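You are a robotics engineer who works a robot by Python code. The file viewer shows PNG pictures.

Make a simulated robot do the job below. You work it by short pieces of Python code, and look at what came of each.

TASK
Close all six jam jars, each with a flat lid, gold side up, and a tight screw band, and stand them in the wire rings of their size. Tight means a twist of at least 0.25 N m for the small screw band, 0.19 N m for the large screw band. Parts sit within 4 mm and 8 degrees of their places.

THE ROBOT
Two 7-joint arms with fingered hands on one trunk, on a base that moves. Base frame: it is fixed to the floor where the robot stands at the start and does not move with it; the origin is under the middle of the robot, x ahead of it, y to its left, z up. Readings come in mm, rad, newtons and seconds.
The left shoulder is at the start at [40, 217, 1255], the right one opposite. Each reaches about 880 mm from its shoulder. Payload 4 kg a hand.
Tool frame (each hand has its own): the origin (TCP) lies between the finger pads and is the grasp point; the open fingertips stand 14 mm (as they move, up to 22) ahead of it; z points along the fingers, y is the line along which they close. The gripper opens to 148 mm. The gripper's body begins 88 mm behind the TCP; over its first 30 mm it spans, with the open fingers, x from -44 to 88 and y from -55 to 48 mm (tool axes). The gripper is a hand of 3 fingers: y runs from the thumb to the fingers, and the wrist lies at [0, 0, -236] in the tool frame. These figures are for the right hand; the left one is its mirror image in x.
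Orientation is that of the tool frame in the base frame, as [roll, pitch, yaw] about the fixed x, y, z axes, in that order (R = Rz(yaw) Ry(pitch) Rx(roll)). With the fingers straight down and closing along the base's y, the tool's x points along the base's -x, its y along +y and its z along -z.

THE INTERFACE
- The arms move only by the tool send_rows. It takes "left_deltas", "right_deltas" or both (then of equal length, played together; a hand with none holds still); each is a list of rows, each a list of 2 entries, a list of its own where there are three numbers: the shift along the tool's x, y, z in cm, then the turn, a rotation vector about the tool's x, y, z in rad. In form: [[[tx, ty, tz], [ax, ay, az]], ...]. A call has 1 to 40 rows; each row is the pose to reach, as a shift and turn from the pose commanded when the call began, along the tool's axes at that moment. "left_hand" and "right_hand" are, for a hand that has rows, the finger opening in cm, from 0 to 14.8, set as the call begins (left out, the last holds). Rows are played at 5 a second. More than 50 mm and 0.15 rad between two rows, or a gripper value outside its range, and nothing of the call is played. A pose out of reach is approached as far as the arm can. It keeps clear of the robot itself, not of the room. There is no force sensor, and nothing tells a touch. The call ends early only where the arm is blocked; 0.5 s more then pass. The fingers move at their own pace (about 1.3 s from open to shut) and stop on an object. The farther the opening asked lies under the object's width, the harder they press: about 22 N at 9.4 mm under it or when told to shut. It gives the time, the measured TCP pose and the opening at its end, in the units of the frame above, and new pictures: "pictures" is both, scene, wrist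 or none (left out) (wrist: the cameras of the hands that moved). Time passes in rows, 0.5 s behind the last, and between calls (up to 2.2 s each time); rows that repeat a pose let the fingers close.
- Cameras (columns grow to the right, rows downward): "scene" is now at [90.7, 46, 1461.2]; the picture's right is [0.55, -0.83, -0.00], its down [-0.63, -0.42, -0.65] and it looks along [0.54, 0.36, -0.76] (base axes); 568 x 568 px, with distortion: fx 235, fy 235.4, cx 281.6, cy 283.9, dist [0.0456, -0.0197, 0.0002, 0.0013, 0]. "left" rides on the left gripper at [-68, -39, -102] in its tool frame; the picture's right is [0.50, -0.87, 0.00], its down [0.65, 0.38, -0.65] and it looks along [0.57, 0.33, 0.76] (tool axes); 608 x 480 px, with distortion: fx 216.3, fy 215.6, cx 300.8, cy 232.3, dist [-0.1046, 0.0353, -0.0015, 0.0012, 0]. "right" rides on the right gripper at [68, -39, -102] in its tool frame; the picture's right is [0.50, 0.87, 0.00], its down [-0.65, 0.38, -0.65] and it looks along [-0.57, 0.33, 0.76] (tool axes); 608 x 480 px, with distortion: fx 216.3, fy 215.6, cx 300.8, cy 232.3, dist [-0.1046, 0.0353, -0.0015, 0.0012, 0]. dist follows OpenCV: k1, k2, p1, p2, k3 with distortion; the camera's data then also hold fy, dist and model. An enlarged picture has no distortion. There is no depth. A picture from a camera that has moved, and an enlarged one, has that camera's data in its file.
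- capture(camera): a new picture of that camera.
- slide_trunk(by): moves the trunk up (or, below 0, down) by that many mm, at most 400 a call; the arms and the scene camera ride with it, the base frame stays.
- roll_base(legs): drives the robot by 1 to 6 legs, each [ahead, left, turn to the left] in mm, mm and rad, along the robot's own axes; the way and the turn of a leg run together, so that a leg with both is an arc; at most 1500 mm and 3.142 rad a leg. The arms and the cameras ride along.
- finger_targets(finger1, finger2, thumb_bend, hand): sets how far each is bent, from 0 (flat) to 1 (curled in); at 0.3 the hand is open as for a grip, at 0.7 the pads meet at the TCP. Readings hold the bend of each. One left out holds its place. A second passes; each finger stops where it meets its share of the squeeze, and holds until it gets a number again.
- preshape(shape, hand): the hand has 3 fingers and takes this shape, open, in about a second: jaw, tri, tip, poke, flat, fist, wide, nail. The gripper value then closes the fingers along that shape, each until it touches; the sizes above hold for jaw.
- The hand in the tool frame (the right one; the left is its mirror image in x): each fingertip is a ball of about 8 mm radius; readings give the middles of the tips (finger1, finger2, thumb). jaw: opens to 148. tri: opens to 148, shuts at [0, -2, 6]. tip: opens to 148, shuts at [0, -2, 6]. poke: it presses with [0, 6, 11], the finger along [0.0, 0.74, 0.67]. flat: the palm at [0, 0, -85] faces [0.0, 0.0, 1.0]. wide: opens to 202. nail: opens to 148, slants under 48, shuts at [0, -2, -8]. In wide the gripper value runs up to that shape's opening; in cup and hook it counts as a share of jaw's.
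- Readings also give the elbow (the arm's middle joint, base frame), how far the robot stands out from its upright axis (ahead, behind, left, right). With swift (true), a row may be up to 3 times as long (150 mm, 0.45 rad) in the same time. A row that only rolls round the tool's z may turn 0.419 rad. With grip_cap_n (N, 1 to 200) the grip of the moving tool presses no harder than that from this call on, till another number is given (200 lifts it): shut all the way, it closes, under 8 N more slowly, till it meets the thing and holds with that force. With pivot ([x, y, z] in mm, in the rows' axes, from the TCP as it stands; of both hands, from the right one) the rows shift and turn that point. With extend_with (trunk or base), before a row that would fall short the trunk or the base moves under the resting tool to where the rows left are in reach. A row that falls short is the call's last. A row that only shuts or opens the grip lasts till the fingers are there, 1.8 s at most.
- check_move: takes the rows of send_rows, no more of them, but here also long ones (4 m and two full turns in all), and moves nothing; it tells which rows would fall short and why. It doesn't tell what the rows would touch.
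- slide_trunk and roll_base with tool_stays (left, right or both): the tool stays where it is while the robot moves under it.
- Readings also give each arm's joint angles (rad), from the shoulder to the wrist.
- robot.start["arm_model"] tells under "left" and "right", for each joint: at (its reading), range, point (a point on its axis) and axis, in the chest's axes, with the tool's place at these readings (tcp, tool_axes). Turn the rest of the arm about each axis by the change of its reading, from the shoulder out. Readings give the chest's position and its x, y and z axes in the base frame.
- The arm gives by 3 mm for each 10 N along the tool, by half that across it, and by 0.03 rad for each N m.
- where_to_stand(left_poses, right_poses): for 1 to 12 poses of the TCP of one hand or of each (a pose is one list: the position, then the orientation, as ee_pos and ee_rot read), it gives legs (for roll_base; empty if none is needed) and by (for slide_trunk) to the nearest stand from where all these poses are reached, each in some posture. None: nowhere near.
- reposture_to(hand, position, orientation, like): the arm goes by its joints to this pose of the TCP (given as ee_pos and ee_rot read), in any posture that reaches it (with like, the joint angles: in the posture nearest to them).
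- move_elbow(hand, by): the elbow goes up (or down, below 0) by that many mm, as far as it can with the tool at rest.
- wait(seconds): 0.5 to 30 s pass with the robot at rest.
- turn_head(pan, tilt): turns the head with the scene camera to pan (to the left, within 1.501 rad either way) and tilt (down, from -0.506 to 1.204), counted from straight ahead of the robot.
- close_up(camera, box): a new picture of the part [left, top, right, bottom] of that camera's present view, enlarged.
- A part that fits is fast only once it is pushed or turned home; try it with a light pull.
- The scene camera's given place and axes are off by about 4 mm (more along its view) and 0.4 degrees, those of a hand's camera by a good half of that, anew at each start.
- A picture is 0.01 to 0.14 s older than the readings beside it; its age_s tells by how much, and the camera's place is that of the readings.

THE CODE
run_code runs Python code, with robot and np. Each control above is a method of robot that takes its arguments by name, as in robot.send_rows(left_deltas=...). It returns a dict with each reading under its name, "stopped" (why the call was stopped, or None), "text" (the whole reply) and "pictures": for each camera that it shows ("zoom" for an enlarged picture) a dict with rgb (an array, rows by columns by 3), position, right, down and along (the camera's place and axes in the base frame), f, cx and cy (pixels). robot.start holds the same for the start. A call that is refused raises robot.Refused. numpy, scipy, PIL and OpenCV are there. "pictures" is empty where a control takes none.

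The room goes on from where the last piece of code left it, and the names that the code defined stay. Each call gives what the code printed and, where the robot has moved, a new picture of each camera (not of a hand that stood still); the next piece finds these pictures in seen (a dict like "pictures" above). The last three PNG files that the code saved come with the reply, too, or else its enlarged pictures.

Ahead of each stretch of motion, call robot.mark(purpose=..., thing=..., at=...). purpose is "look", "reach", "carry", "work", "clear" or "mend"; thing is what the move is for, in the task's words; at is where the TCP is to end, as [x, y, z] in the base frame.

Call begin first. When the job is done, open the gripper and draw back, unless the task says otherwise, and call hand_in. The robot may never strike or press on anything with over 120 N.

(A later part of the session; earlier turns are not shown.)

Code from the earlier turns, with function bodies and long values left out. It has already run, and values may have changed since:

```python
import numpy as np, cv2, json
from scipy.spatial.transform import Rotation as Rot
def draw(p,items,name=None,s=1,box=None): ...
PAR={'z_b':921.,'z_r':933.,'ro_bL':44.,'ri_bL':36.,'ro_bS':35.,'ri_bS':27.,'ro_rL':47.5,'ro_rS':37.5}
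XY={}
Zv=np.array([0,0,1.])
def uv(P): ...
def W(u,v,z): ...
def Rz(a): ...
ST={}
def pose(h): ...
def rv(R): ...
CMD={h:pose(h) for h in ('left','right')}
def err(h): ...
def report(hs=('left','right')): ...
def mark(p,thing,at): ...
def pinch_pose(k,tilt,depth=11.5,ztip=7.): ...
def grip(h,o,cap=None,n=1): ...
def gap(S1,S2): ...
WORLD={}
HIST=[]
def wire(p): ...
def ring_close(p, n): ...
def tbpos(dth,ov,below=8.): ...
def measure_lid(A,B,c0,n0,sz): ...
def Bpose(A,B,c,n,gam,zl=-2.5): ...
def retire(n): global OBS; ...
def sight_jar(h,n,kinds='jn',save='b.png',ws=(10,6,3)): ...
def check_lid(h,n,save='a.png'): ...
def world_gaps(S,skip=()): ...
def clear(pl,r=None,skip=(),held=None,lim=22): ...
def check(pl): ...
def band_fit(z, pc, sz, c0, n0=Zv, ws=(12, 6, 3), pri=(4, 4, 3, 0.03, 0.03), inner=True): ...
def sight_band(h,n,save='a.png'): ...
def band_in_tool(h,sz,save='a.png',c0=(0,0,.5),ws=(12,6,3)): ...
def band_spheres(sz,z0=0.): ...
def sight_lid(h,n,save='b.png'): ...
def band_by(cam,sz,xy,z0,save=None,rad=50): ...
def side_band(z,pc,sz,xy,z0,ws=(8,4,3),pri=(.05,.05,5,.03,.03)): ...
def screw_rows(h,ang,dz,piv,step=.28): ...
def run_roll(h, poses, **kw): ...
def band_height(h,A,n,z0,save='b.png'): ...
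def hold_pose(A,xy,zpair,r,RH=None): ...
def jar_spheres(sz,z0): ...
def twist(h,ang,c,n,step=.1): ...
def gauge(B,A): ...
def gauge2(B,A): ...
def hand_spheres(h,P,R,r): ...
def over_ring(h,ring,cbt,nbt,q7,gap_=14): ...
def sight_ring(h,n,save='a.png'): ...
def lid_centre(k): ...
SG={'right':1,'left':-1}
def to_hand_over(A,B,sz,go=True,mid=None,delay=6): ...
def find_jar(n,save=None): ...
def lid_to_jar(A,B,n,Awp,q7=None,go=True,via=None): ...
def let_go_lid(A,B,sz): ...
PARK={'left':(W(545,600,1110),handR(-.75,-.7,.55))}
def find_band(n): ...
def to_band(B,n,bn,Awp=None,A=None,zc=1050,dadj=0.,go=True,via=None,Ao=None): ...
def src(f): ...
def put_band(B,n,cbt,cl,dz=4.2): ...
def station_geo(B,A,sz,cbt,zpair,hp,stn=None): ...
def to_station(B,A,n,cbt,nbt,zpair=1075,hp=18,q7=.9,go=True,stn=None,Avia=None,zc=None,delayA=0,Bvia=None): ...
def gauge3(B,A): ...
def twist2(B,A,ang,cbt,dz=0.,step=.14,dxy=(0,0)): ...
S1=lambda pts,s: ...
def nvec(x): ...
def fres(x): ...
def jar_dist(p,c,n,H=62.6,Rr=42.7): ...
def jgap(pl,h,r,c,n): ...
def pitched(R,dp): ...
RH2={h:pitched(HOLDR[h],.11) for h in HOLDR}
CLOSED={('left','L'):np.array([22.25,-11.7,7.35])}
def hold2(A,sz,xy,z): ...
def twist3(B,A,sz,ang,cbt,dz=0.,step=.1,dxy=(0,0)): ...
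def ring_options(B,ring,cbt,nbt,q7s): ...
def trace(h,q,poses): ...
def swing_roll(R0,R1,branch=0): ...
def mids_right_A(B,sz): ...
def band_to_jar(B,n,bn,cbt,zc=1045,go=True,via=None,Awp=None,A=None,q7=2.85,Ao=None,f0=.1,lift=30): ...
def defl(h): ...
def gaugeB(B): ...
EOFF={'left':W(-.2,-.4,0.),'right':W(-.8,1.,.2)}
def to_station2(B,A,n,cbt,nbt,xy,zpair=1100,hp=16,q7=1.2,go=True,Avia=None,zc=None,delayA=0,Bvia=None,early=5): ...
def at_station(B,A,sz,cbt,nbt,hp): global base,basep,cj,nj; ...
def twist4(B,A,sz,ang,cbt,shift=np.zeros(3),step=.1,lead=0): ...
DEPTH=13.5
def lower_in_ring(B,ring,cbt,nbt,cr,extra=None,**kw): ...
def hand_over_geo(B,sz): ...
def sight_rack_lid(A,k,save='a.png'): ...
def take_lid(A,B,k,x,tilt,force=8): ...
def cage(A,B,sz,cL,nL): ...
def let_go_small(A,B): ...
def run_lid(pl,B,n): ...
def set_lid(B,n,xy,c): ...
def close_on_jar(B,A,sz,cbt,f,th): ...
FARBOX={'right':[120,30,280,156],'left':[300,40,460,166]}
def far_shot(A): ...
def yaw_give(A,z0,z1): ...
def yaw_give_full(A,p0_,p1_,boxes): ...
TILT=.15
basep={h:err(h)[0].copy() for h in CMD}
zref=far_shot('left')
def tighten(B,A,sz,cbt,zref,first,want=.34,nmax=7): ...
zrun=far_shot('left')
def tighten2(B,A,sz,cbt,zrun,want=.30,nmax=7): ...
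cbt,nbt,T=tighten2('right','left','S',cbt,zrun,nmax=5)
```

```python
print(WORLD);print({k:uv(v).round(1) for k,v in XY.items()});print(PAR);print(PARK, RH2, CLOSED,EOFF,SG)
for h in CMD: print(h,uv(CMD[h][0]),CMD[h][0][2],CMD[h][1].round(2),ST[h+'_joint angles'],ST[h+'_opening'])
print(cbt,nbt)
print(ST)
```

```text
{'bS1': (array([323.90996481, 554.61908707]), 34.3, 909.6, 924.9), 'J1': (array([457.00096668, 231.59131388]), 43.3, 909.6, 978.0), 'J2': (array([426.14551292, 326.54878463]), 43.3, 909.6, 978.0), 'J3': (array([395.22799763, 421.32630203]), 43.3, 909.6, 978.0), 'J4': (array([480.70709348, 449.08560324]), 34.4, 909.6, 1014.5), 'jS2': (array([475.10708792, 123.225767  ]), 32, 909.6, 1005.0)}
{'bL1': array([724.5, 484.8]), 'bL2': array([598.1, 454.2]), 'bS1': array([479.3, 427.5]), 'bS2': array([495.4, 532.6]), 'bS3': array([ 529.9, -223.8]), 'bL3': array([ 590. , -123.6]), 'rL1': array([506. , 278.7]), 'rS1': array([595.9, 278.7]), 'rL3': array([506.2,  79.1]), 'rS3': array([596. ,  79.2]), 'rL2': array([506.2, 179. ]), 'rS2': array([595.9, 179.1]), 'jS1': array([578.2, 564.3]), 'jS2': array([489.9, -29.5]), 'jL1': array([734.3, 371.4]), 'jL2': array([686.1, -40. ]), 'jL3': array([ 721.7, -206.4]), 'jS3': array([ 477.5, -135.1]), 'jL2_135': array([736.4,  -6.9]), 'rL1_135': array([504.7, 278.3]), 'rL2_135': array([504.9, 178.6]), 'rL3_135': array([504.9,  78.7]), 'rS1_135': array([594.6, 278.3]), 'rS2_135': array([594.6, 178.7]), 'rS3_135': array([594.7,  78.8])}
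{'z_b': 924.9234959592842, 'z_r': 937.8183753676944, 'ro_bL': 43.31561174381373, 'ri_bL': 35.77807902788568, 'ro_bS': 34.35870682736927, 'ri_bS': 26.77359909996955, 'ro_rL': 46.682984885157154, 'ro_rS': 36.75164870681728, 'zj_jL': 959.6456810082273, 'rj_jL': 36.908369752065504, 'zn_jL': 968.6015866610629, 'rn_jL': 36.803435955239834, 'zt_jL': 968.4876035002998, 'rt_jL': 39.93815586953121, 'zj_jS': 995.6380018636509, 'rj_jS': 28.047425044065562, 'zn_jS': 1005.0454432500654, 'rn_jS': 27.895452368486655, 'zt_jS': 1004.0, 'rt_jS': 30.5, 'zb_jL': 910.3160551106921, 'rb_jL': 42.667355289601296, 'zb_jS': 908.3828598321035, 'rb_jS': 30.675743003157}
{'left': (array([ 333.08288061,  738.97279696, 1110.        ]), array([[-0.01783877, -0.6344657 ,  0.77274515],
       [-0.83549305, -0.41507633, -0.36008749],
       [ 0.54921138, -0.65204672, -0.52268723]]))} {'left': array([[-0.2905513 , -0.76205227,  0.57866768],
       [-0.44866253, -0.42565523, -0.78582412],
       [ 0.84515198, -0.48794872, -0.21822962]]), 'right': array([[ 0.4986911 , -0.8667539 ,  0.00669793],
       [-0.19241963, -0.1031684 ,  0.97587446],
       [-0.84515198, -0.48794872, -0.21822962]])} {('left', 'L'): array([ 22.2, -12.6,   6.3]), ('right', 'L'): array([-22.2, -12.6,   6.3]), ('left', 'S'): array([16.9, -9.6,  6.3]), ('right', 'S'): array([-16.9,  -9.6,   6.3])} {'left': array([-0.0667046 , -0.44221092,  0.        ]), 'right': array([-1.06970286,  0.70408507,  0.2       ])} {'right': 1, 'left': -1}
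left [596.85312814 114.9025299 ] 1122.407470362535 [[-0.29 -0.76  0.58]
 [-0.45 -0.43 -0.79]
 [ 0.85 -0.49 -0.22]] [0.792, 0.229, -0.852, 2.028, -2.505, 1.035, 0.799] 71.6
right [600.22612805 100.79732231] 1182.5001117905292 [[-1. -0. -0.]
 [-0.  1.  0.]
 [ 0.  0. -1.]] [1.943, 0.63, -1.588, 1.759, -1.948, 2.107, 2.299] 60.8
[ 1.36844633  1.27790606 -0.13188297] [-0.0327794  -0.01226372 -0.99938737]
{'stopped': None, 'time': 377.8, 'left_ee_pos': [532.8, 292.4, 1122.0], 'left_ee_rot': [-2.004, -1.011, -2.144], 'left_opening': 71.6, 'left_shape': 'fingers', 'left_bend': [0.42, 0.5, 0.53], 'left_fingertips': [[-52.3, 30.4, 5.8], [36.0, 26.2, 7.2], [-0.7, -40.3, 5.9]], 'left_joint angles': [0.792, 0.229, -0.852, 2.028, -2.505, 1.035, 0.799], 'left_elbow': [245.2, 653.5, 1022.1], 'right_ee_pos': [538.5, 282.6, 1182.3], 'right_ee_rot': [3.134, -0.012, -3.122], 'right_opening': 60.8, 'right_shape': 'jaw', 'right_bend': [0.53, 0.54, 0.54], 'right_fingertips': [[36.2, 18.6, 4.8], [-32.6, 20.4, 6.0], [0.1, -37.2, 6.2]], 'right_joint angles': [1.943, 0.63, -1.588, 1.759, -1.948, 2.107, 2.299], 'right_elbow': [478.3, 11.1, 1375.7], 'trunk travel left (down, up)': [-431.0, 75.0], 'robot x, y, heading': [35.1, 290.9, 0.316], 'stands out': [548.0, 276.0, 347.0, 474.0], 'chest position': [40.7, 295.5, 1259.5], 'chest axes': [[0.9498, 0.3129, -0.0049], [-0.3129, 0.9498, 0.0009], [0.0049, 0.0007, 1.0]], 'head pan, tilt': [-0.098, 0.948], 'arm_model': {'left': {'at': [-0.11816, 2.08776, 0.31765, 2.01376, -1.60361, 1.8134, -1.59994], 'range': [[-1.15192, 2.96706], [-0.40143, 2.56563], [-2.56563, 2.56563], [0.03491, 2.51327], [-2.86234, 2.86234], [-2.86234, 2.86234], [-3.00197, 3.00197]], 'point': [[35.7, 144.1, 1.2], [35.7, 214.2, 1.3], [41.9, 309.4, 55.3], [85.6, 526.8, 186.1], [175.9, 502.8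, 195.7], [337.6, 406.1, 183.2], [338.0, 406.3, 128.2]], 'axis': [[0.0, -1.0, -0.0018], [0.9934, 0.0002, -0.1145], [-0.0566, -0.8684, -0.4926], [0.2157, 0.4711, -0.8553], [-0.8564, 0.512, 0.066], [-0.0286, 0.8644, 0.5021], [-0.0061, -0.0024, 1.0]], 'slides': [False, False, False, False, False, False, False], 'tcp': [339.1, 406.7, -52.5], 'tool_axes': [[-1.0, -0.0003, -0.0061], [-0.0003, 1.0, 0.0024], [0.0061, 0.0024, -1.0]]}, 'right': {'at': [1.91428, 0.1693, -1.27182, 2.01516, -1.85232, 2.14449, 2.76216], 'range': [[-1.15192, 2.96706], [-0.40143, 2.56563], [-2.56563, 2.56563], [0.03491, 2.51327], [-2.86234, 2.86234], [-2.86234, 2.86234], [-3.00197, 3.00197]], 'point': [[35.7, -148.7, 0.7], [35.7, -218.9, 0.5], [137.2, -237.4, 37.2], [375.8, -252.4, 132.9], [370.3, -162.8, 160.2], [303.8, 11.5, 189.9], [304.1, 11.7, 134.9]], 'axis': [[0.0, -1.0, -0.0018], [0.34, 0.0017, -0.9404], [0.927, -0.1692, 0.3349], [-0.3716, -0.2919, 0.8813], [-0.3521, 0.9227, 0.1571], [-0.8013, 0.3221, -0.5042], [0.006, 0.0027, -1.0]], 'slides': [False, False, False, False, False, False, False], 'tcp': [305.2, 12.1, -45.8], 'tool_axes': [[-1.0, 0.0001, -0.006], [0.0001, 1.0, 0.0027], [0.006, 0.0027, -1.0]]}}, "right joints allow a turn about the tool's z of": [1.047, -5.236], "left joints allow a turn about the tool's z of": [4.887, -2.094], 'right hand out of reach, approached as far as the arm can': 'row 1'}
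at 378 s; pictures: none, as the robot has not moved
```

```python
B,A='right','left'
mark('clear','small jam jar',CMD[A][0]-CMD[A][1][:,2]*100)
grip(A,100)
cbt,nbt=band_in_tool(B,'S',c0=cbt)
print(yaw_give(A,zref,far_shot(A)), yaw_give(A,zrun,far_shot(A)))
report()
ring_options(B,'rS2',cbt,nbt,np.arange(-.2,2.9,.3))
```

```text
left t 379.8 open 101.0 [[-50.2, 29.3, 5.9], [50.4, 29.1, 6.0], [0.2, -57.6, 5.8]] [0.43, 0.43, 0.43]
band in tool [-0.2  1.2 -0.1] [-0.023 -0.013 -1.   ] 144
holding hand gave [0.     0.0006 0.0006] -> -0.02 N m 187 of 189
holding hand gave [ 0.     -0.0048 -0.0027] -> 0.09 N m 178 of 189
-0.021401381971832518 0.09097820025103846
left t 379.8 uvz [ 596.4  115.4 1122.9] err [-0.5  0.5  0.5] [-0.001  0.003 -0.002] open 101.0 q [ 0.79  0.23 -0.85  2.04 -2.52  1.04  0.81] elb [ 434.  550. 1019.]
right t 379.8 uvz [ 601.1  102.  1182. ] err [ 0.8  1.2 -0.5] [0.004 0.004 0.003] open 60.8 q [ 1.94  0.63 -1.59  1.76 -1.96  2.11  2.31] elb [ 458. -137. 1376.]
-0.2 dy 2.82 J4 21.9
0.1 dy 2.52 J2 23.5
0.4 dy 2.22 J2 28.3
0.7 dy 1.92 J4 18.5
1.0 dy 1.62 J4 8.2
1.3 dy 1.32 J4 5.4
1.6 dy 1.02 J4 11.2
1.9 dy 0.72 J2 20.5
2.2 dy 0.42 J2 21.3
2.5 dy 0.12 J2 25.7
2.8 dy -0.18 J4 18.7
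at 380 s; pictures: scene, left, a.png
```

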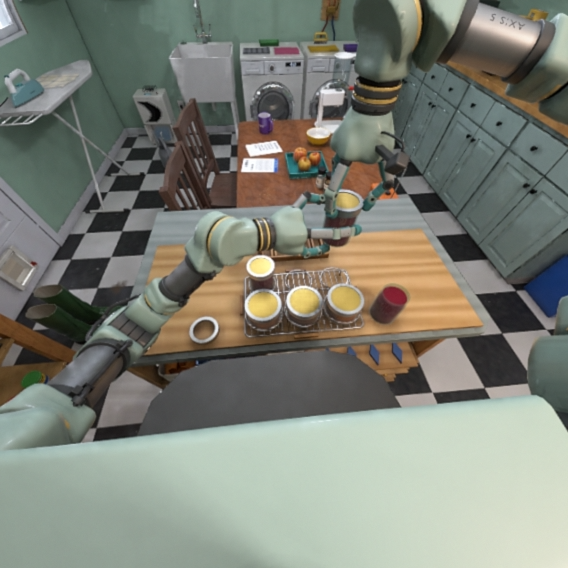

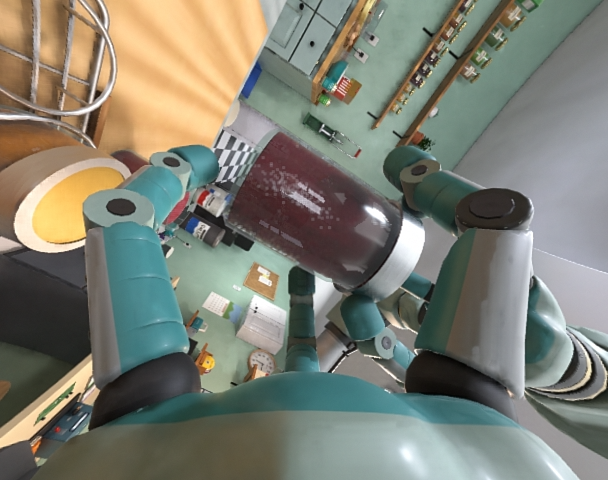

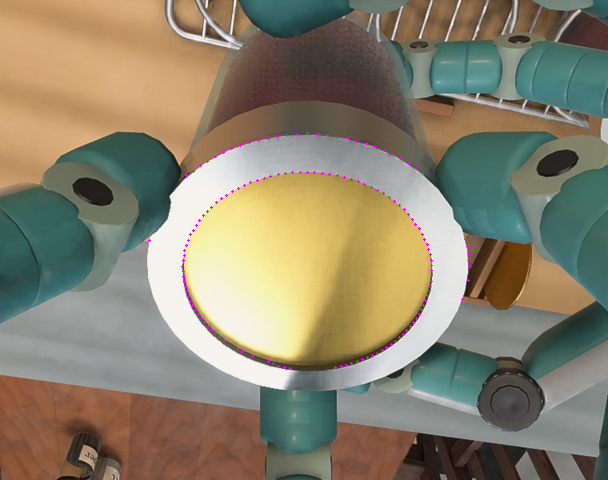

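```python
def lagof(T,h):
    T=np.array(T)[:2,:2];sg=1 if h=='right' else -1;a=np.arctan2(T[:,1],T[:,0]);a0=np.array([np.arctan2(.5,sg*.866),np.arctan2(.5,-sg*.866)])
    return (-(a-a0)*np.linalg.norm(T,axis=1)).round(1)
for s in HIST[-62:]:
    RL=Rot.from_euler('xyz',s['left_ee_rot']).as_matrix();RR=Rot.from_euler('xyz',s['right_ee_rot']).as_matrix()
    print(s['time'],'L',np.r_[uv(np.array(s['left_ee_pos'])),s['left_ee_pos'][2]].round(1),'R',np.r_[uv(np.array(s['right_ee_pos'])),s['right_ee_pos'][2]].round(1),'q7',s['left_joint angles'][6],s['right_joint angles'][6],'lagL',lagof(s['left_fingertips'],'left'),'lagR',lagof(s['right_fingertips'],'right'),'Lyaw',round(rv(RL@RH2['left'].T)[2],4),s['left_opening'],s['right_opening'])
```

```text
257.7 L [507.4 280.2 977.7] R [ 685.8  156.5 1058.5] q7 -1.384 2.194 lagL [-0.3  0.9] lagR [ 0.5 -0.1] Lyaw -2.0002 96.8 27.4
262.6 L [ 608.4  385.9 1178.8] R [705.8 202.3 999.9] q7 -0.377 2.449 lagL [-0.3  0.9] lagR [ 0.5 -0.1] Lyaw -0.5809 96.9 27.4
263.9 L [ 608.4  385.7 1178.8] R [727.4 203.7 964.7] q7 -0.377 2.426 lagL [-0.3  0.9] lagR [ 0.5 -0.1] Lyaw -0.5809 96.9 27.4
265.3 L [ 608.5  385.9 1178.7] R [727.5 203.7 964.6] q7 -0.377 2.426 lagL [-0.3  0.9] lagR [0.4 0.8] Lyaw -0.5809 96.9 4.8
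271.6 L [ 606.4  372.1 1135.9] R [ 592.6  337.4 1094.4] q7 -0.297 0.562 lagL [0.7 0.2] lagR [-0.7  1.6] Lyaw -0.5802 75.3 4.1
273.0 L [ 601.3  360.7 1088.2] R [ 592.7  337.3 1094.3] q7 -0.309 0.562 lagL [0.7 0.2] lagR [-0.7  1.6] Lyaw -0.6413 75.3 4.1
274.1 L [ 601.2  360.6 1088.2] R [ 592.8  337.3 1094.3] q7 -0.309 0.562 lagL [ 0.  -0.6] lagR [-0.7  1.6] Lyaw -0.6403 55.5 4.1
275.9 L [ 601.4  360.6 1088.2] R [ 592.5  337.9 1094.1] q7 -0.309 0.564 lagL [ 0.  -0.1] lagR [-1.4  0.9] Lyaw -0.6385 54.8 14.7
280.8 L [ 579.8  562.6 1038.1] R [ 554.9  250.7 1112.5] q7 1.426 1.147 lagL [ 0.  -0.1] lagR [-0.   0.9] Lyaw 1.1088 54.6 15.0
282.2 L [ 577.9  564.9 1018.7] R [ 554.7  251.  1112.6] q7 1.443 1.147 lagL [ 0.  -0.1] lagR [-0.   0.9] Lyaw 1.108 54.6 15.0
283.0 L [ 578.   564.9 1013.8] R [ 554.8  250.8 1112.5] q7 1.449 1.147 lagL [-0.3 -0.3] lagR [-0.   0.9] Lyaw 1.1088 58.8 15.0
283.6 L [ 578.   564.8 1013.5] R [ 554.8  250.8 1112.5] q7 1.449 1.147 lagL [-0.1 -0.2] lagR [-0.   0.9] Lyaw 1.108 70.1 15.0
285.9 L [494.8 531.8 957.9] R [ 554.9  250.8 1112.3] q7 2.047 1.145 lagL [ 0.2 -0.8] lagR [-0.   0.9] Lyaw 1.3504 81.6 15.0
287.0 L [495.9 532.2 925.3] R [ 554.7  250.9 1112.6] q7 2.065 1.145 lagL [ 0.2 -0.8] lagR [-0.   0.9] Lyaw 1.3504 81.6 15.0
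288.5 L [495.7 532.1 925.3] R [ 554.8  250.8 1112.5] q7 2.065 1.145 lagL [ 0.1 -0.1] lagR [-0.   0.9] Lyaw 1.3505 61.2 15.0
292.0 L [ 576.9  564.2 1037.3] R [ 554.8  250.8 1112.5] q7 2.763 1.145 lagL [ 0.1 -0.1] lagR [-0.   0.9] Lyaw 2.2242 61.1 15.0
293.5 L [ 576.9  564.1 1013.3] R [ 553.9  250.9 1112.8] q7 2.803 1.147 lagL [0.8 0.6] lagR [-0.   0.9] Lyaw 2.2224 61.2 15.0
298.3 L [ 578.8  564.  1006.4] R [ 554.2  250.9 1112.6] q7 -2.623 1.14 lagL [-0.3  0.2] lagR [-0.   0.9] Lyaw -2.3008 61.7 15.0
303.0 L [ 597.5  384.6 1147.6] R [ 596.6  375.1 1082.4] q7 -1.278 1.204 lagL [-0.1  0.2] lagR [-1.3 -0.5] Lyaw -1.4176 61.7 102.0
304.2 L [ 598.1  384.8 1147.8] R [ 597.1  375.5 1082.9] q7 -1.278 1.777 lagL [-0.1  0.2] lagR [-1.3 -0.5] Lyaw -1.4176 61.7 102.0
305.4 L [ 598.2  385.4 1148. ] R [ 597.1  375.1 1081.9] q7 -1.276 1.777 lagL [-0.5  0.5] lagR [-1.3  2.5] Lyaw -1.4208 61.1 72.8
306.6 L [ 598.6  386.3 1146.5] R [ 598.8  375.3 1082.3] q7 -1.475 1.777 lagL [1.4 2.7] lagR [-1.3  2.7] Lyaw -1.5804 61.1 71.6
307.5 L [ 598.1  386.3 1146.4] R [ 598.5  375.3 1082.4] q7 -1.614 1.777 lagL [-0.4  1.3] lagR [-1.3  2.7] Lyaw -1.6884 61.5 71.7
308.3 L [ 597.9  384.1 1145.3] R [ 598.7  375.2 1082.4] q7 -1.806 1.777 lagL [-0.4  1.3] lagR [-1.3  2.7] Lyaw -1.8391 61.5 71.7
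309.3 L [ 598.8  385.4 1142.8] R [ 599.1  374.9 1081.9] q7 -2.002 1.777 lagL [-0.4  1.3] lagR [-1.3  2.7] Lyaw -1.9882 61.5 71.7
310.4 L [ 598.7  385.9 1143.5] R [ 599.   374.4 1082.1] q7 -2.19 1.777 lagL [1.  1.5] lagR [-1.3  4.3] Lyaw -2.1296 60.9 70.4
311.3 L [ 598.7  385.2 1144.2] R [ 597.8  376.  1083.2] q7 -2.265 1.775 lagL [-4.  -3.7] lagR [-1.3  1.8] Lyaw -2.1853 61.9 79.2
312.4 L [ 598.6  385.7 1143.4] R [ 597.7  374.9 1083. ] q7 -2.267 1.775 lagL [-0.5 -1.4] lagR [0.5 0.1] Lyaw -2.1862 60.6 99.9
317.3 L [ 596.3  275.  1053. ] R [ 478.3  -43.9 1039.5] q7 -1.182 1.229 lagL [-0.  -0.2] lagR [ 0.5 -0. ] Lyaw -1.5585 60.6 100.1
319.1 L [ 593.3  278.5 1014.1] R [ 479.   -43.3 1003.5] q7 -1.14 1.285 lagL [-0.  -0.2] lagR [-1.1  0.8] Lyaw -1.5593 60.6 81.7
321.7 L [ 593.8  280.  1013.3] R [ 480.1  -43.3 1002.8] q7 -1.14 1.283 lagL [-0.3 -0.9] lagR [-0.5  0.8] Lyaw -1.5585 79.3 55.9
323.4 L [ 593.6  281.1 1060.7] R [ 490.3  -25.7 1003.3] q7 -1.185 1.339 lagL [-0.3 -0.9] lagR [-0.5  0.8] Lyaw -1.5593 79.3 55.8
328.0 L [ 728.8  241.8 1005.8] R [ 569.7    5.2 1164.8] q7 -0.963 -0.634 lagL [1.3 0.2] lagR [0.2 0.5] Lyaw -1.047 24.3 75.0
329.3 L [737.3 243.1 966.6] R [ 569.7    5.1 1164.5] q7 -0.972 -0.632 lagL [1.3 0.2] lagR [0.2 0.5] Lyaw -1.0483 24.3 75.0
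330.7 L [737.4 243.1 966.6] R [ 569.7    5.  1164.5] q7 -0.97 -0.632 lagL [ 0.9 -1.2] lagR [0.2 0.5] Lyaw -1.047 2.6 75.0
334.7 L [ 591.2  133.2 1107. ] R [ 604.6   96.7 1151.2] q7 0.056 -0.449 lagL [ 0.6 -0.3] lagR [0.2 0.5] Lyaw -0.273 3.4 75.0
336.4 L [ 591.2  133.2 1107. ] R [ 596.9  110.9 1101.4] q7 0.056 -0.337 lagL [ 0.6 -0.3] lagR [0.2 0.5] Lyaw -0.2735 3.7 75.0
337.8 L [ 591.2  133.2 1107. ] R [ 596.9  110.9 1101.6] q7 0.054 -0.337 lagL [ 0.6 -0.3] lagR [1.1 0.1] Lyaw -0.2735 3.7 54.4
339.0 L [ 591.3  133.3 1106.9] R [ 596.9  110.9 1101.6] q7 0.056 -0.337 lagL [ 0.2 -0.5] lagR [1.1 0.1] Lyaw -0.2735 15.1 57.0
342.9 L [ 555.3  238.7 1151.9] R [ 475.8 -131.  1040.1] q7 0.817 -1.913 lagL [ 0.2 -0.5] lagR [1.1 0.1] Lyaw -0.0008 14.7 57.1
344.2 L [ 555.3  238.7 1151.9] R [ 476.6 -133.2 1016.8] q7 0.817 -1.888 lagL [ 0.2 -0.5] lagR [1.1 0.1] Lyaw -0.0001 14.7 57.1
345.0 L [ 555.5  238.7 1151.9] R [ 476.9 -135.5 1012.4] q7 0.817 -1.885 lagL [ 0.2 -0.5] lagR [-0.2  0.3] Lyaw -0.0001 14.7 61.2
345.7 L [ 555.3  238.6 1151.9] R [ 476.7 -135.8 1011.9] q7 0.817 -1.885 lagL [ 0.2 -0.5] lagR [-0.3 -0.5] Lyaw -0.0001 14.7 71.6
348.5 L [ 555.6  239.7 1150.1] R [ 529.2 -222.6  955.8] q7 0.815 -2.707 lagL [ 0.2 -0.5] lagR [ 0.3 -0.2] Lyaw -0.0001 14.7 81.1
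349.8 L [ 555.3  239.6 1150.3] R [ 530.3 -227.   923.9] q7 0.815 -2.679 lagL [ 0.2 -0.5] lagR [ 0.3 -0.2] Lyaw -0.0001 14.7 81.0
351.6 L [ 555.8  239.5 1150. ] R [ 530.7 -227.3  923.8] q7 0.813 -2.679 lagL [ 0.2 -0.5] lagR [ 0.2 -0.4] Lyaw -0.0001 14.7 57.3
352.5 L [ 555.8  239.8 1149.9] R [ 530.  -226.2  923.8] q7 0.815 -2.683 lagL [ 0.2 -0.5] lagR [ 0.3 -0.5] Lyaw -0.0016 14.7 72.9
353.6 L [ 555.7  239.6 1150. ] R [ 536.6 -227.4  929.5] q7 0.815 -2.702 lagL [ 0.2 -0.5] lagR [-0.1 -0.2] Lyaw -0.0008 14.7 82.7
354.5 L [ 555.7  239.6 1150. ] R [ 540.8 -233.8  923.7] q7 0.815 -2.723 lagL [ 0.2 -0.5] lagR [-0.1 -0.2] Lyaw -0.0008 14.7 82.7
355.9 L [ 555.7  239.6 1150. ] R [ 540.7 -234.   923.5] q7 0.815 -2.721 lagL [ 0.2 -0.5] lagR [-0.4 -0.8] Lyaw -0.0008 14.7 61.5
358.4 L [ 555.7  239.4 1149.9] R [ 474.6 -135.  1038.3] q7 0.81 -2.845 lagL [ 0.2 -0.5] lagR [-0.4 -0.8] Lyaw -0.0006 14.7 61.5
360.0 L [ 554.8  239.6 1151.6] R [ 475.5 -132.4 1012.3] q7 0.81 -2.798 lagL [ 0.2 -0.5] lagR [-0.3 -0.8] Lyaw -0.0009 14.7 61.6
364.9 L [ 554.7  239.3 1152. ] R [ 475.8 -134.1 1008.2] q7 0.808 2.852 lagL [ 0.2 -0.5] lagR [ 0.7 -0.3] Lyaw -0.0009 14.7 61.8
370.4 L [ 597.   115.6 1123.9] R [ 601.   103.3 1188.9] q7 0.81 1.236 lagL [0.2 0.1] lagR [0.4 0.3] Lyaw -0.0031 103.6 61.3
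371.5 L [ 597.5  115.7 1124.4] R [ 600.2  102.2 1186.9] q7 0.812 1.236 lagL [ 0.2 -2.5] lagR [0.4 0.3] Lyaw 0.0011 72.8 61.1
372.8 L [ 597.   115.7 1122.7] R [ 600.8  101.7 1183.6] q7 0.812 1.45 lagL [ 0.2 -5.1] lagR [0.8 0.3] Lyaw 0.0 71.7 61.1
373.8 L [ 596.7  115.8 1123.1] R [ 601.3  103.1 1183.7] q7 0.812 1.665 lagL [ 0.2 -3.6] lagR [0.8 0.7] Lyaw 0.0007 71.7 61.2
374.9 L [ 596.6  115.6 1122.7] R [ 599.4  101.6 1183.8] q7 0.812 1.887 lagL [ 0.2 -4.2] lagR [ 0.8 -0.5] Lyaw -0.001 71.6 61.2
376.1 L [ 598.2  114.6 1121.7] R [ 599.5  102.  1183.5] q7 0.803 2.1 lagL [ 0.2 -5.5] lagR [1.5 1.4] Lyaw -0.0057 71.6 60.8
377.0 L [ 597.3  113.8 1122.2] R [ 599.9  102.3 1182.8] q7 0.801 2.215 lagL [ 0.2 -4.7] lagR [2.  1.4] Lyaw -0.0075 71.5 60.8
377.8 L [ 597.1  113.6 1122. ] R [ 599.4  102.5 1182.3] q7 0.799 2.299 lagL [ 0.2 -4.7] lagR [2.  1.4] Lyaw -0.0092 71.6 60.8
379.8 L [ 596.4  115.4 1122.9] R [ 601.1  102.  1182. ] q7 0.81 2.311 lagL [ 0.3 -0. ] lagR [-1.3 -0.5] Lyaw -0.0019 101.0 60.8
at 380 s; pictures: none, as the robot has not moved
```

```python
def rowsfor(t0,t1,A):
    B='left' if A=='right' else 'right';S=[s for s in HIST if t0<=s['time']<=t1];ref=S[-1]
    Rr={h:Rot.from_euler('xyz',ref[h+'_ee_rot']).as_matrix() for h in (A,B)}
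    for s in S:
        R={h:Rot.from_euler('xyz',s[h+'_ee_rot']).as_matrix() for h in (A,B)}
        wA=rv(R[A]@Rr[A].T);wB=rv(R[B]@Rr[B].T);dA=Rr[A].T@(np.array(s[A+'_ee_pos'])-ref[A+'_ee_pos']);dB=np.array(s[B+'_ee_pos'])-ref[B+'_ee_pos']
        fw=Rr[A][:,2]*[1,1,0];fw/=np.linalg.norm(fw);lf=np.cross(Zv,fw);dAw=np.array(s[A+'_ee_pos'])-ref[A+'_ee_pos']
        print(s['time'],'A rot fw,lf,z',np.round([wA@fw,wA@lf,wA[2]],4),'A d',np.round([dAw@fw,dAw@lf,dAw[2]],1),'| B rot',np.round([wB@fw,wB@lf,wB[2]],4),'d',np.round([dB@fw,dB@lf,dB[2]],1),'lagB',lagof(s[B+'_fingertips'],B),'open',s[A+'_opening'],s[B+'_opening'])
rowsfor(370,380,'left');print();rowsfor(303,312.5,'right')
print([(s['time'],s['left_opening'],s['right_opening']) for s in HIST if s['time']<258])
```

```text
370.4 A rot fw,lf,z [ 0.003   0.0006 -0.0012] A d [-0.   0.6  1. ] | B rot [0.0074 0.0004 1.09  ] d [-1.3  0.3  6.9] lagB [0.4 0.3] open 103.6 61.3
371.5 A rot fw,lf,z [ 0.    -0.     0.003] A d [0.  1.2 1.5] | B rot [0.0065 0.0026 1.092 ] d [-0.5 -0.8  4.9] lagB [0.4 0.3] open 72.8 61.1
372.8 A rot fw,lf,z [-0.003   0.0023  0.0019] A d [-0.1  0.7 -0.2] | B rot [0.0071 0.0039 0.874 ] d [ 0.2 -0.4  1.6] lagB [0.8 0.3] open 71.7 61.1
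373.8 A rot fw,lf,z [-0.0026  0.0013  0.0026] A d [-0.3  0.5  0.2] | B rot [0.0041 0.0062 0.652 ] d [-1.   0.6  1.7] lagB [0.8 0.7] open 71.7 61.2
374.9 A rot fw,lf,z [-0.003   0.0023  0.0009] A d [-0.2  0.3 -0.2] | B rot [0.0048 0.0034 0.432 ] d [-0.2 -1.7  1.8] lagB [ 0.8 -0.5] open 71.6 61.2
376.1 A rot fw,lf,z [-0.0043  0.0029 -0.0038] A d [ 1.3  1.5 -1.2] | B rot [0.0004 0.0067 0.2169] d [-0.5 -1.5  1.5] lagB [1.5 1.4] open 71.6 60.8
377.0 A rot fw,lf,z [-0.0026  0.0041 -0.0056] A d [ 1.8  0.4 -0.7] | B rot [0.0019 0.0047 0.102 ] d [-0.7 -1.   0.8] lagB [2.  1.4] open 71.5 60.8
377.8 A rot fw,lf,z [-0.003   0.0051 -0.0073] A d [ 1.9  0.1 -0.9] | B rot [-0.0017  0.0062  0.016 ] d [-1.  -1.4  0.3] lagB [2.  1.4] open 71.6 60.8
379.8 A rot fw,lf,z [0. 0. 0.] A d [0. 0. 0.] | B rot [0. 0. 0.] d [0. 0. 0.] lagB [-1.3 -0.5] open 101.0 60.8

303.0 A rot fw,lf,z [ 0.0002  0.0005 -0.0002] A d [-0.1  1.1 -0.6] | B rot [-0.0051  0.0079  1.016 ] d [-1.4  0.7  4.2] lagB [-0.1  0.2] open 102.0 61.7
304.2 A rot fw,lf,z [ 0.0006 -0.0013  0.0003] A d [ 0.4  0.7 -0.1] | B rot [-0.0051  0.0079  1.016 ] d [-1.   0.2  4.4] lagB [-0.1  0.2] open 102.0 61.7
305.4 A rot fw,lf,z [ 0.0026 -0.0015  0.0002] A d [ 0.1  0.6 -1.1] | B rot [-0.0029  0.0054  1.015 ] d [-0.4  0.2  4.6] lagB [-0.5  0.5] open 72.8 61.1
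306.6 A rot fw,lf,z [ 0.0041 -0.0004 -0.0043] A d [ 0.8 -0.9 -0.7] | B rot [-0.0025  0.007   0.811 ] d [0.6 0.2 3.1] lagB [1.4 2.7] open 71.6 61.1
307.5 A rot fw,lf,z [ 0.0041 -0.0004 -0.0023] A d [ 0.7 -0.6 -0.6] | B rot [0.0061 0.0071 0.676 ] d [0.4 0.6 3. ] lagB [-0.4  1.3] open 71.7 61.5
308.3 A rot fw,lf,z [ 0.0041 -0.0004 -0.0043] A d [ 0.6 -0.9 -0.6] | B rot [0.0031 0.0058 0.477 ] d [-1.7  0.1  1.9] lagB [-0.4  1.3] open 71.7 61.5
309.3 A rot fw,lf,z [ 0.0034  0.0004 -0.0035] A d [ 0.5 -1.3 -1.1] | B rot [0.0019 0.0041 0.276 ] d [-0.2 -0.3 -0.6] lagB [-0.4  1.3] open 71.7 61.5
310.4 A rot fw,lf,z [ 0.0051  0.002  -0.0151] A d [ 0.  -1.4 -0.9] | B rot [ 0.0028 -0.0006  0.084 ] d [ 0.2 -0.1  0.1] lagB [1.  1.5] open 70.4 60.9
311.3 A rot fw,lf,z [ 0.0032 -0.0029 -0.0035] A d [1.1 0.2 0.2] | B rot [-0.0012 -0.0019  0.003 ] d [-0.4 -0.3  0.8] lagB [-4.  -3.7] open 79.2 61.9
312.4 A rot fw,lf,z [0. 0. 0.] A d [0. 0. 0.] | B rot [0. 0. 0.] d [0. 0. 0.] lagB [-0.5 -1.4] open 99.9 60.6
[(37.5, 34.0, 92.6), (38.9, 34.0, 92.6), (41.0, 32.8, 92.6), (42.5, 5.7, 92.6), (48.1, 5.8, 92.6), (50.1, 5.8, 92.6), (51.6, 5.8, 73.1), (52.7, 21.2, 73.3), (53.5, 21.7, 73.3), (57.2, 21.7, 73.3), (58.7, 21.7, 73.3), (59.6, 21.7, 73.3), (60.4, 21.7, 77.5), (61.0, 21.7, 87.7), (64.5, 21.7, 99.5), (65.7, 21.7, 99.5), (67.2, 21.7, 81.4), (69.8, 21.7, 81.4), (71.3, 21.7, 81.3), (72.1, 21.7, 81.4), (74.8, 21.7, 81.2), (77.6, 21.7, 81.2), (78.9, 21.7, 81.3), (83.7, 123.0, 81.5), (85.4, 84.6, 81.5), (87.3, 88.4, 81.3), (88.9, 88.9, 81.3), (90.8, 88.3, 81.1), (92.3, 88.4, 81.1), (93.2, 66.7, 81.1), (94.3, 63.7, 92.5), (95.8, 63.7, 92.6), (97.0, 64.0, 79.8), (98.9, 64.2, 79.8), (100.5, 64.2, 79.8), (101.9, 123.9, 79.5), (107.1, 123.9, 79.5), (109.2, 123.9, 79.5), (110.4, 123.9, 96.2), (114.2, 26.8,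 96.2), (115.3, 26.8, 96.2), (117.0, 4.8, 96.2), (121.8, 4.3, 94.2), (123.2, 4.3, 94.2), (124.6, 4.3, 72.9), (126.0, 21.2, 73.1), (130.6, 21.4, 73.1), (131.8, 21.4, 73.2), (132.6, 21.4, 77.5), (133.2, 21.4, 88.0), (138.4, 21.4, 98.4), (140.3, 21.4, 98.4), (141.8, 21.4, 79.4), (147.2, 21.4, 79.3), (148.8, 21.4, 79.7), (153.5, 21.4, 79.2), (155.6, 21.4, 79.2), (162.2, 124.1, 79.0), (163.6, 92.4, 78.9), (166.4, 88.5, 40.1), (170.3, 46.6, 19.5), (171.8, 46.0, 56.7), (176.3, 46.0, 100.2), (177.5, 46.0, 100.2), (179.1, 45.8, 79.5), (181.6, 126.8, 79.5), (184.5, 126.8, 79.5), (185.8, 94.3, 79.5), (187.0, 93.6, 79.1), (189.3, 123.2, 79.4), (192.9, 99.6, 79.3), (194.5, 99.6, 78.7), (196.2, 74.5, 96.9), (198.1, 74.7, 96.9), (201.7, 93.0, 25.6), (203.0, 93.0, 25.6), (204.4, 93.0, 3.3), (211.1, 93.0, 2.4), (212.6, 93.0, 2.4), (213.6, 73.5, 2.4), (214.8, 73.1, 21.8), (220.0, 73.1, 22.2), (222.0, 73.1, 22.2), (222.7, 77.6, 22.2), (223.3, 89.4, 22.2), (226.0, 97.4, 22.2), (227.1, 97.4, 22.2), (228.6, 81.3, 22.2), (231.1, 81.2, 22.2), (232.7, 80.4, 22.2), (237.6, 79.8, 22.2), (238.7, 79.8, 22.2), (243.3, 79.8, 125.8), (244.7, 79.8, 92.9), (246.0, 79.7, 91.2), (247.0, 79.7, 91.2), (248.0, 79.7, 90.4), (248.8, 79.3, 89.8), (250.4, 79.3, 124.7), (254.7, 79.2, 123.9), (256.5, 79.2, 28.5), (257.7, 96.8, 27.4)]
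at 380 s; pictures: none, as the robot has not moved
```

```python
z_un=far_shot(A);ref=dict(ST)
at_station(B,A,'S',cbt,nbt,49)
def abs_tq(A,B,ref):
    Rr={h:Rot.from_euler('xyz',ref[h+'_ee_rot']).as_matrix() for h in (A,B)};R={h:pose(h)[1] for h in (A,B)}
    wA=rv(R[A]@Rr[A].T);fw=Rr[A][:,2]*[1,1,0];fw/=np.linalg.norm(fw);lf=np.cross(Zv,fw);d=pose(A)[0]-ref[A+'_ee_pos']
    T=-wA[2]/.03+(d@lf)/.15*.0104
    print('A: rot',np.round([wA@fw,wA@lf,wA[2]],4),'shift',np.round([d@fw,d@lf,d[2]],1),'-> twist %.2f (raw %.2f)'%(T,-wA[2]/.03));return T
cbt,nbt=close_on_jar(B,A,'S',cbt,.58,.52)
abs_tq(A,B,ref);yaw_give(A,z_un,far_shot(A))
```

```text
pair: above bottom 57.3, beyond axis -1.7, towards thumb -0.6
[0.43, 0.5, 0.52]
torque: B 0.07  A -0.12 N m A tips [[-50.2, 29.3, 5.9], [37.7, 25.2, 6.9], [-0.1, -40.1, 5.2]] B [[35.9, 19.3, 5.2], [-33.3, 19.2, 4.4], [0.4, -37.8, 6.4]]
{'left': array([1. , 0.1, 2.5]), 'right': array([ 0.1, -0.6, -1.3])} [ 1.2 -0. ]
band in tool [1.2 0.8 0.1] [-0.019 -0.009 -1.   ] 144
pair distance 75.5 mid [18.8 -7.5  6.1] jar tilt uv [ 0.024 -0.021]
A: rot [ 0.0004 -0.001   0.0037] shift [0.2 1.  2.5] -> twist -0.06 (raw -0.12)
holding hand gave [-0.003   0.0008  0.0027] -> -0.09 N m 180 of 196
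at 381 s; pictures: scene, left, a.png, b.png
```

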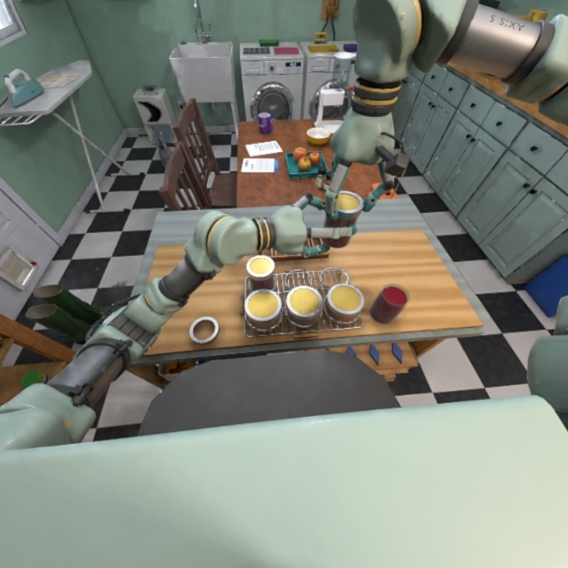

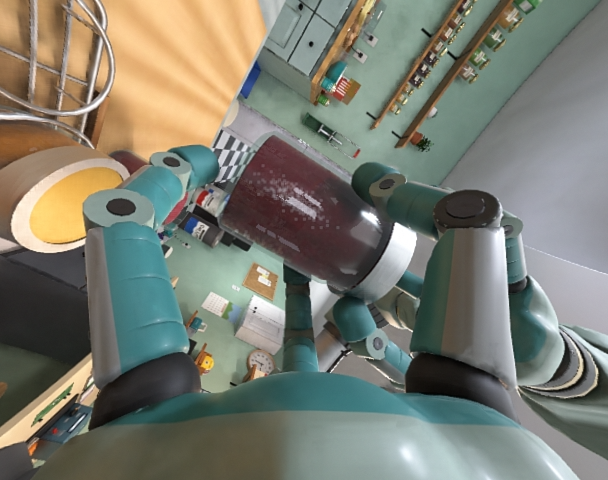

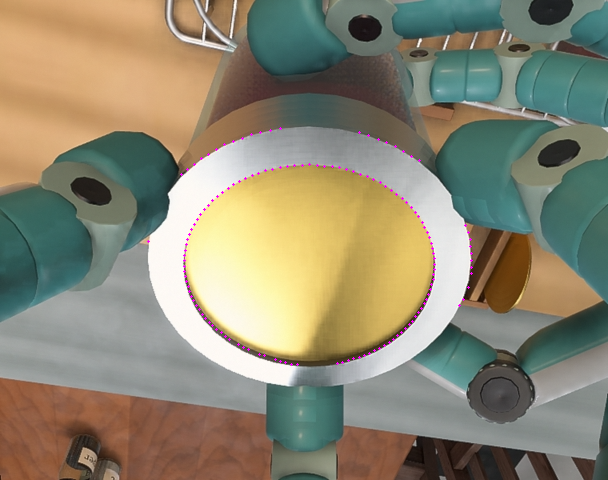

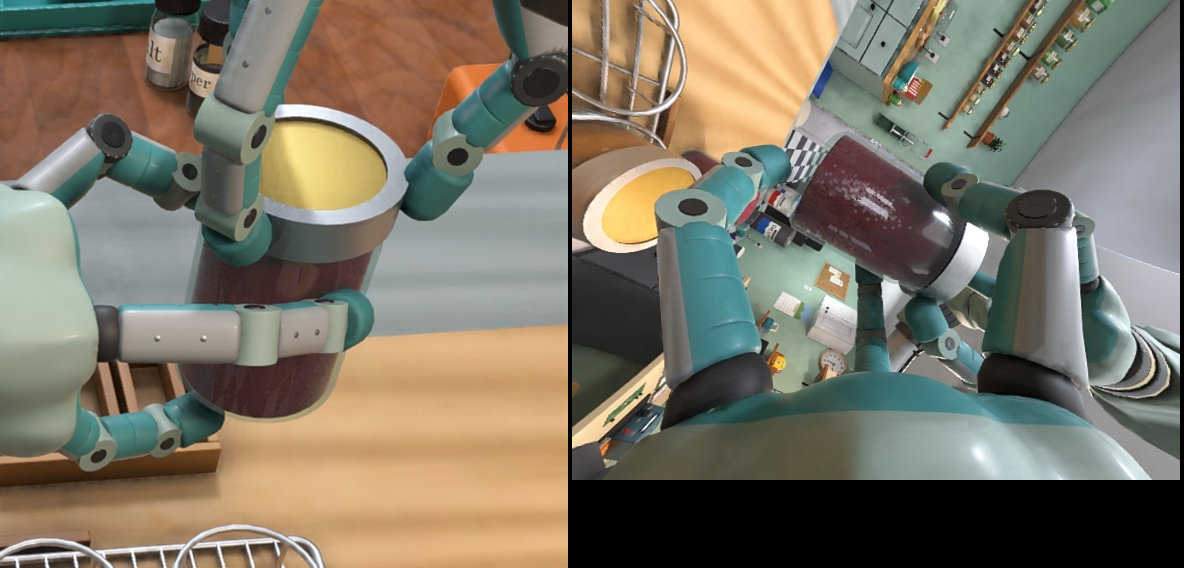

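```python
z_cl=far_shot(A)
mark('work','small screw band',CMD[B][0])
cbt,nbt,tq,lag=twist4(B,A,'S',.2,cbt,W(-.3,-.5,-2.5),lead=1)
abs_tq(A,B,ref);z1=far_shot(A);yaw_give(A,z_un,z1);yaw_give(A,z_cl,z1)
```

```text
torque: B 0.33  A 0.16 N m A tips [[-50.2, 29.3, 5.9], [35.5, 25.4, 7.1], [0.1, -39.5, 6.1]] B [[37.0, 18.0, 6.0], [-32.0, 19.6, 6.5], [0.4, -37.8, 6.4]]
t 382.2 q7 2.505 lag [2.9 1. ] {'left': array([ 0.1, -0.6, -0.4]), 'right': array([-1.7, -0.7, -0.2])}
band in tool [2.2 0.6 0.1] [-0.016 -0.001 -1.   ] 145
A: rot [-0.0032 -0.0001 -0.0047] shift [ 0.6 -0.1 -0.4] -> twist 0.15 (raw 0.16)
holding hand gave [-0.0017  0.0046 -0.0075] -> 0.25 N m 180 of 196
holding hand gave [ 0.0014  0.0035 -0.0102] -> 0.34 N m 180 of 194
at 382 s; pictures: scene, right, a.png, b.png
```

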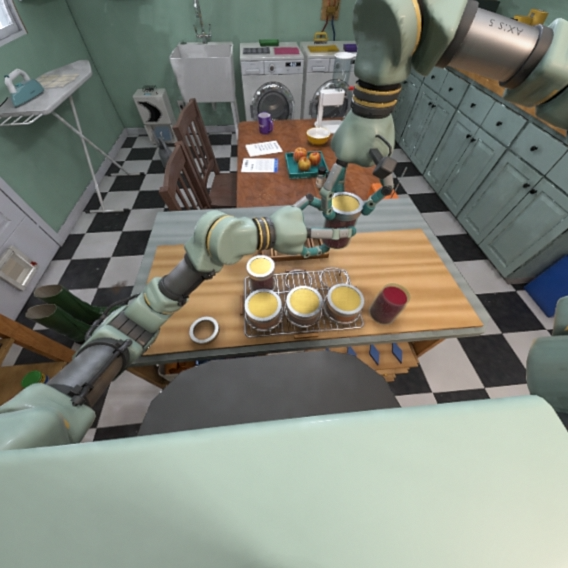

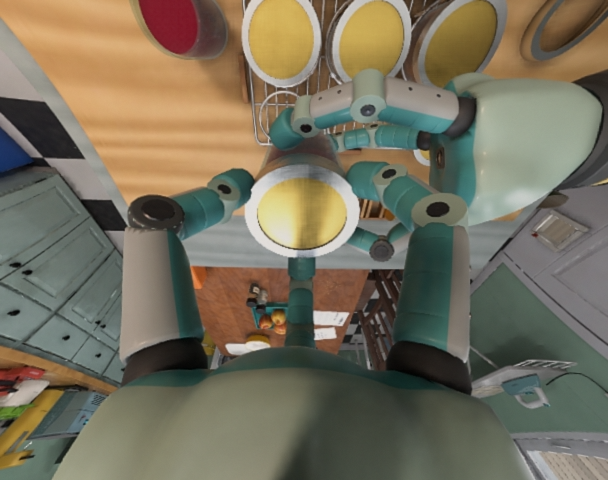

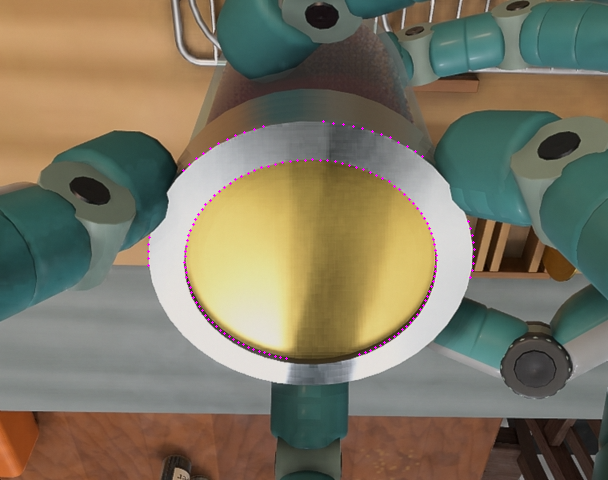

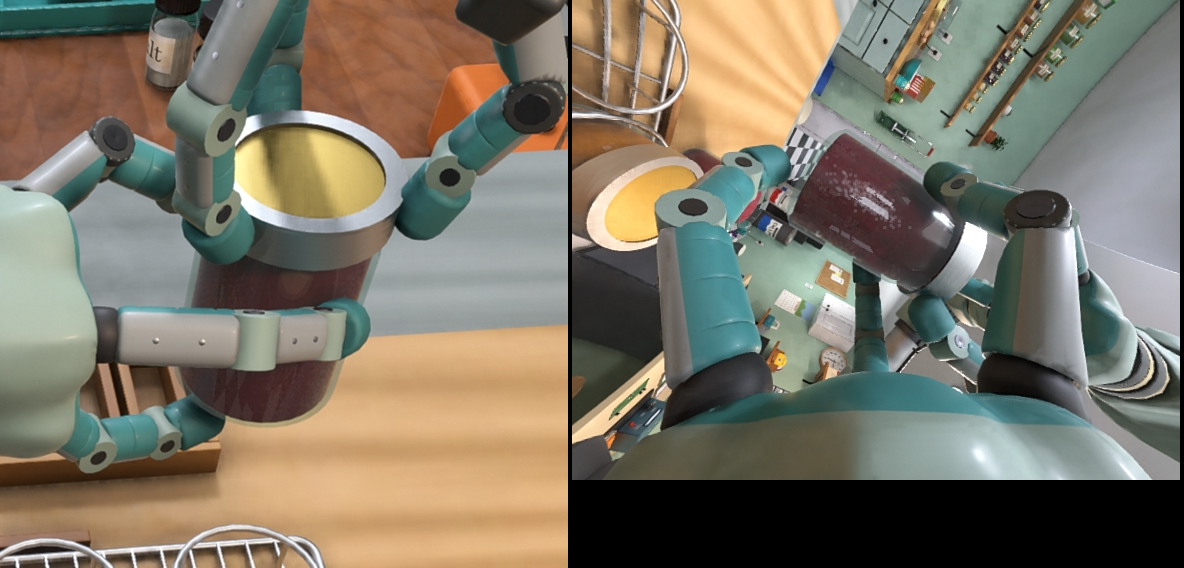

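```python
cbt,nbt,tq,lag=twist4(B,A,'S',.12,cbt,W(.5,0,-.2))
abs_tq(A,B,ref);z1=far_shot(A);yaw_give(A,z_un,z1);yaw_give(A,z_cl,z1)
```

```text
torque: B 0.46  A 0.37 N m A tips [[-50.2, 29.3, 5.9], [34.5, 26.6, 6.8], [0.1, -39.5, 6.1]] B [[35.7, 18.2, 5.7], [-32.0, 19.6, 6.5], [0.4, -37.8, 6.4]]
t 383.1 q7 2.613 lag [2.1 1. ] {'left': array([ 0. , -0.6, -0.4]), 'right': array([-1.7, -1.1, -0.1])}
band in tool [2.  0.4 0.1] [-0.011  0.004 -1.   ] 147
A: rot [-0.0056  0.0007 -0.0112] shift [ 0.6 -0.2 -0.4] -> twist 0.36 (raw 0.37)
holding hand gave [-0.0015  0.0058 -0.0116] -> 0.39 N m 180 of 194
holding hand gave [ 0.0015  0.0049 -0.0144] -> 0.48 N m 180 of 191
at 383 s; pictures: scene, right, a.png, b.png
```

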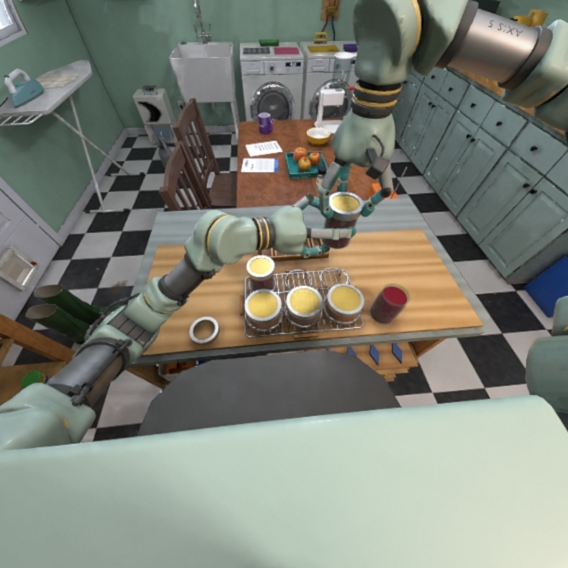

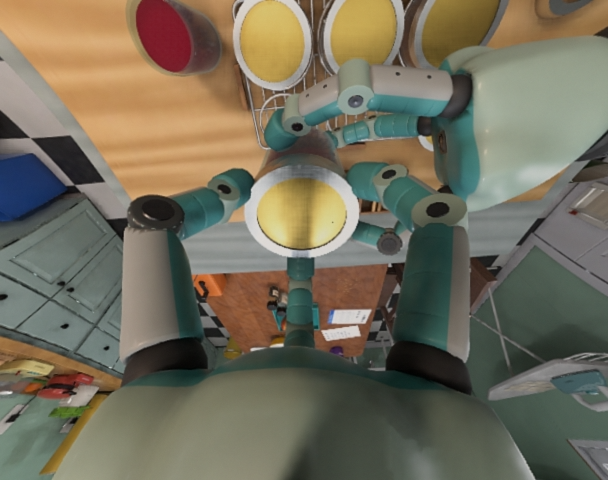

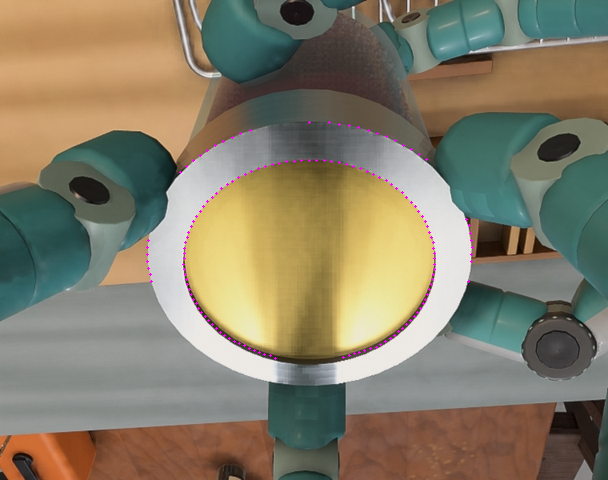

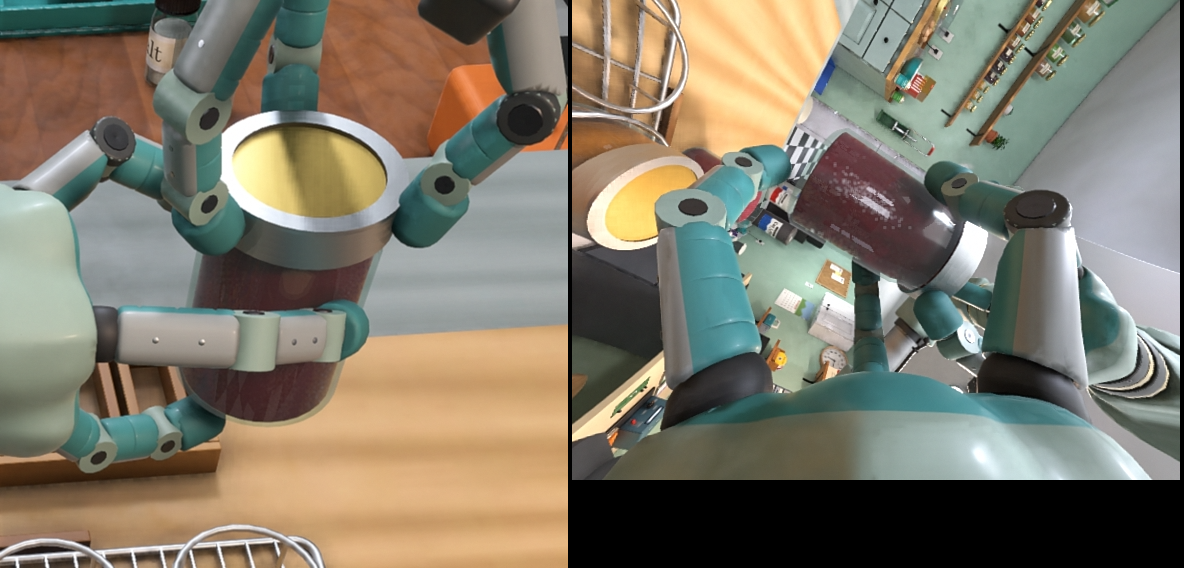

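```python
mark('clear','small jam jar',CMD[A][0]-CMD[A][1][:,2]*100)
grip(A,100)
cbt,nbt=band_in_tool(B,'S',c0=cbt)
print(yaw_give(A,z1,far_shot(A)))
Pp,Rp=pinch_pose(1,TILT,depth=DEPTH,ztip=6);print(uv(Pp),Pp[2],Rp.round(2),TILT,DEPTH)
for q7 in (1.9,2.05,2.2,2.35,2.5,2.65,2.8):
    Pr,Re,dy=over_ring(B,'rS2',cbt,nbt,q7);Rf=Rz(dy)@Re
    S=hand_spheres(B,Pr-Zv*38,Rf,PAR['ro_bS']+13);g=world_gaps(S,('rack','board'));k=min(g,key=g.get)
    print(q7,round(dy,2),k,round(g[k],1),[round(float(min(gap(hand_spheres(B,Pr+Zv*dz,Rf,48),hand_spheres(A,Pp-Rp[:,2]*b,Rp,22)) for dz in (-38,0,20,60))),1) for b in (0,40,90)])
print({k:round(float(v),1) for k,v in world_gaps(hand_spheres(A,Pp,Rp,22)).items()})
```

```text
left t 383.8 open 83.2 [[-53.7, 31.2, 6.3], [37.4, 28.0, 6.8], [0.7, -45.2, 5.9]] [0.41, 0.49, 0.51]
band in tool [-1.9  0.9  0.1] [-0.025  0.006 -1.   ] 145
holding hand gave [ 0.0014 -0.0049  0.0109] -> -0.36 N m 181 of 192
-0.3636766622926134
[735.0031477 282.1      ] 966.4372432237034 [[-0.94 -0.31  0.14]
 [-0.31  0.95  0.05]
 [-0.15 -0.   -0.99]] 0.15 13.5
1.9 1.02 J2 21.1 [30.4, 33.0, 28.2]
2.05 0.87 J2 21.1 [29.6, 31.7, 26.1]
2.2 0.72 J2 21.6 [30.6, 32.6, 27.0]
2.35 0.57 J2 23.2 [33.6, 35.3, 30.7]
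2.5 0.42 J2 26.1 [38.6, 37.7, 32.1]
2.65 0.27 J4 25.6 [41.5, 36.8, 31.2]
2.8 0.12 J4 18.1 [41.1, 35.8, 30.1]
{'board': 39.6, 'bS1': 202.0, 'J1': 213.8, 'J2': 161.6, 'J3': 124.7, 'J4': 44.2, 'jS2': 306.1, 'lid1': 4.2, 'rack': 59.4, 'lidrack': 19.6}
at 384 s; pictures: scene, left, a.png
```

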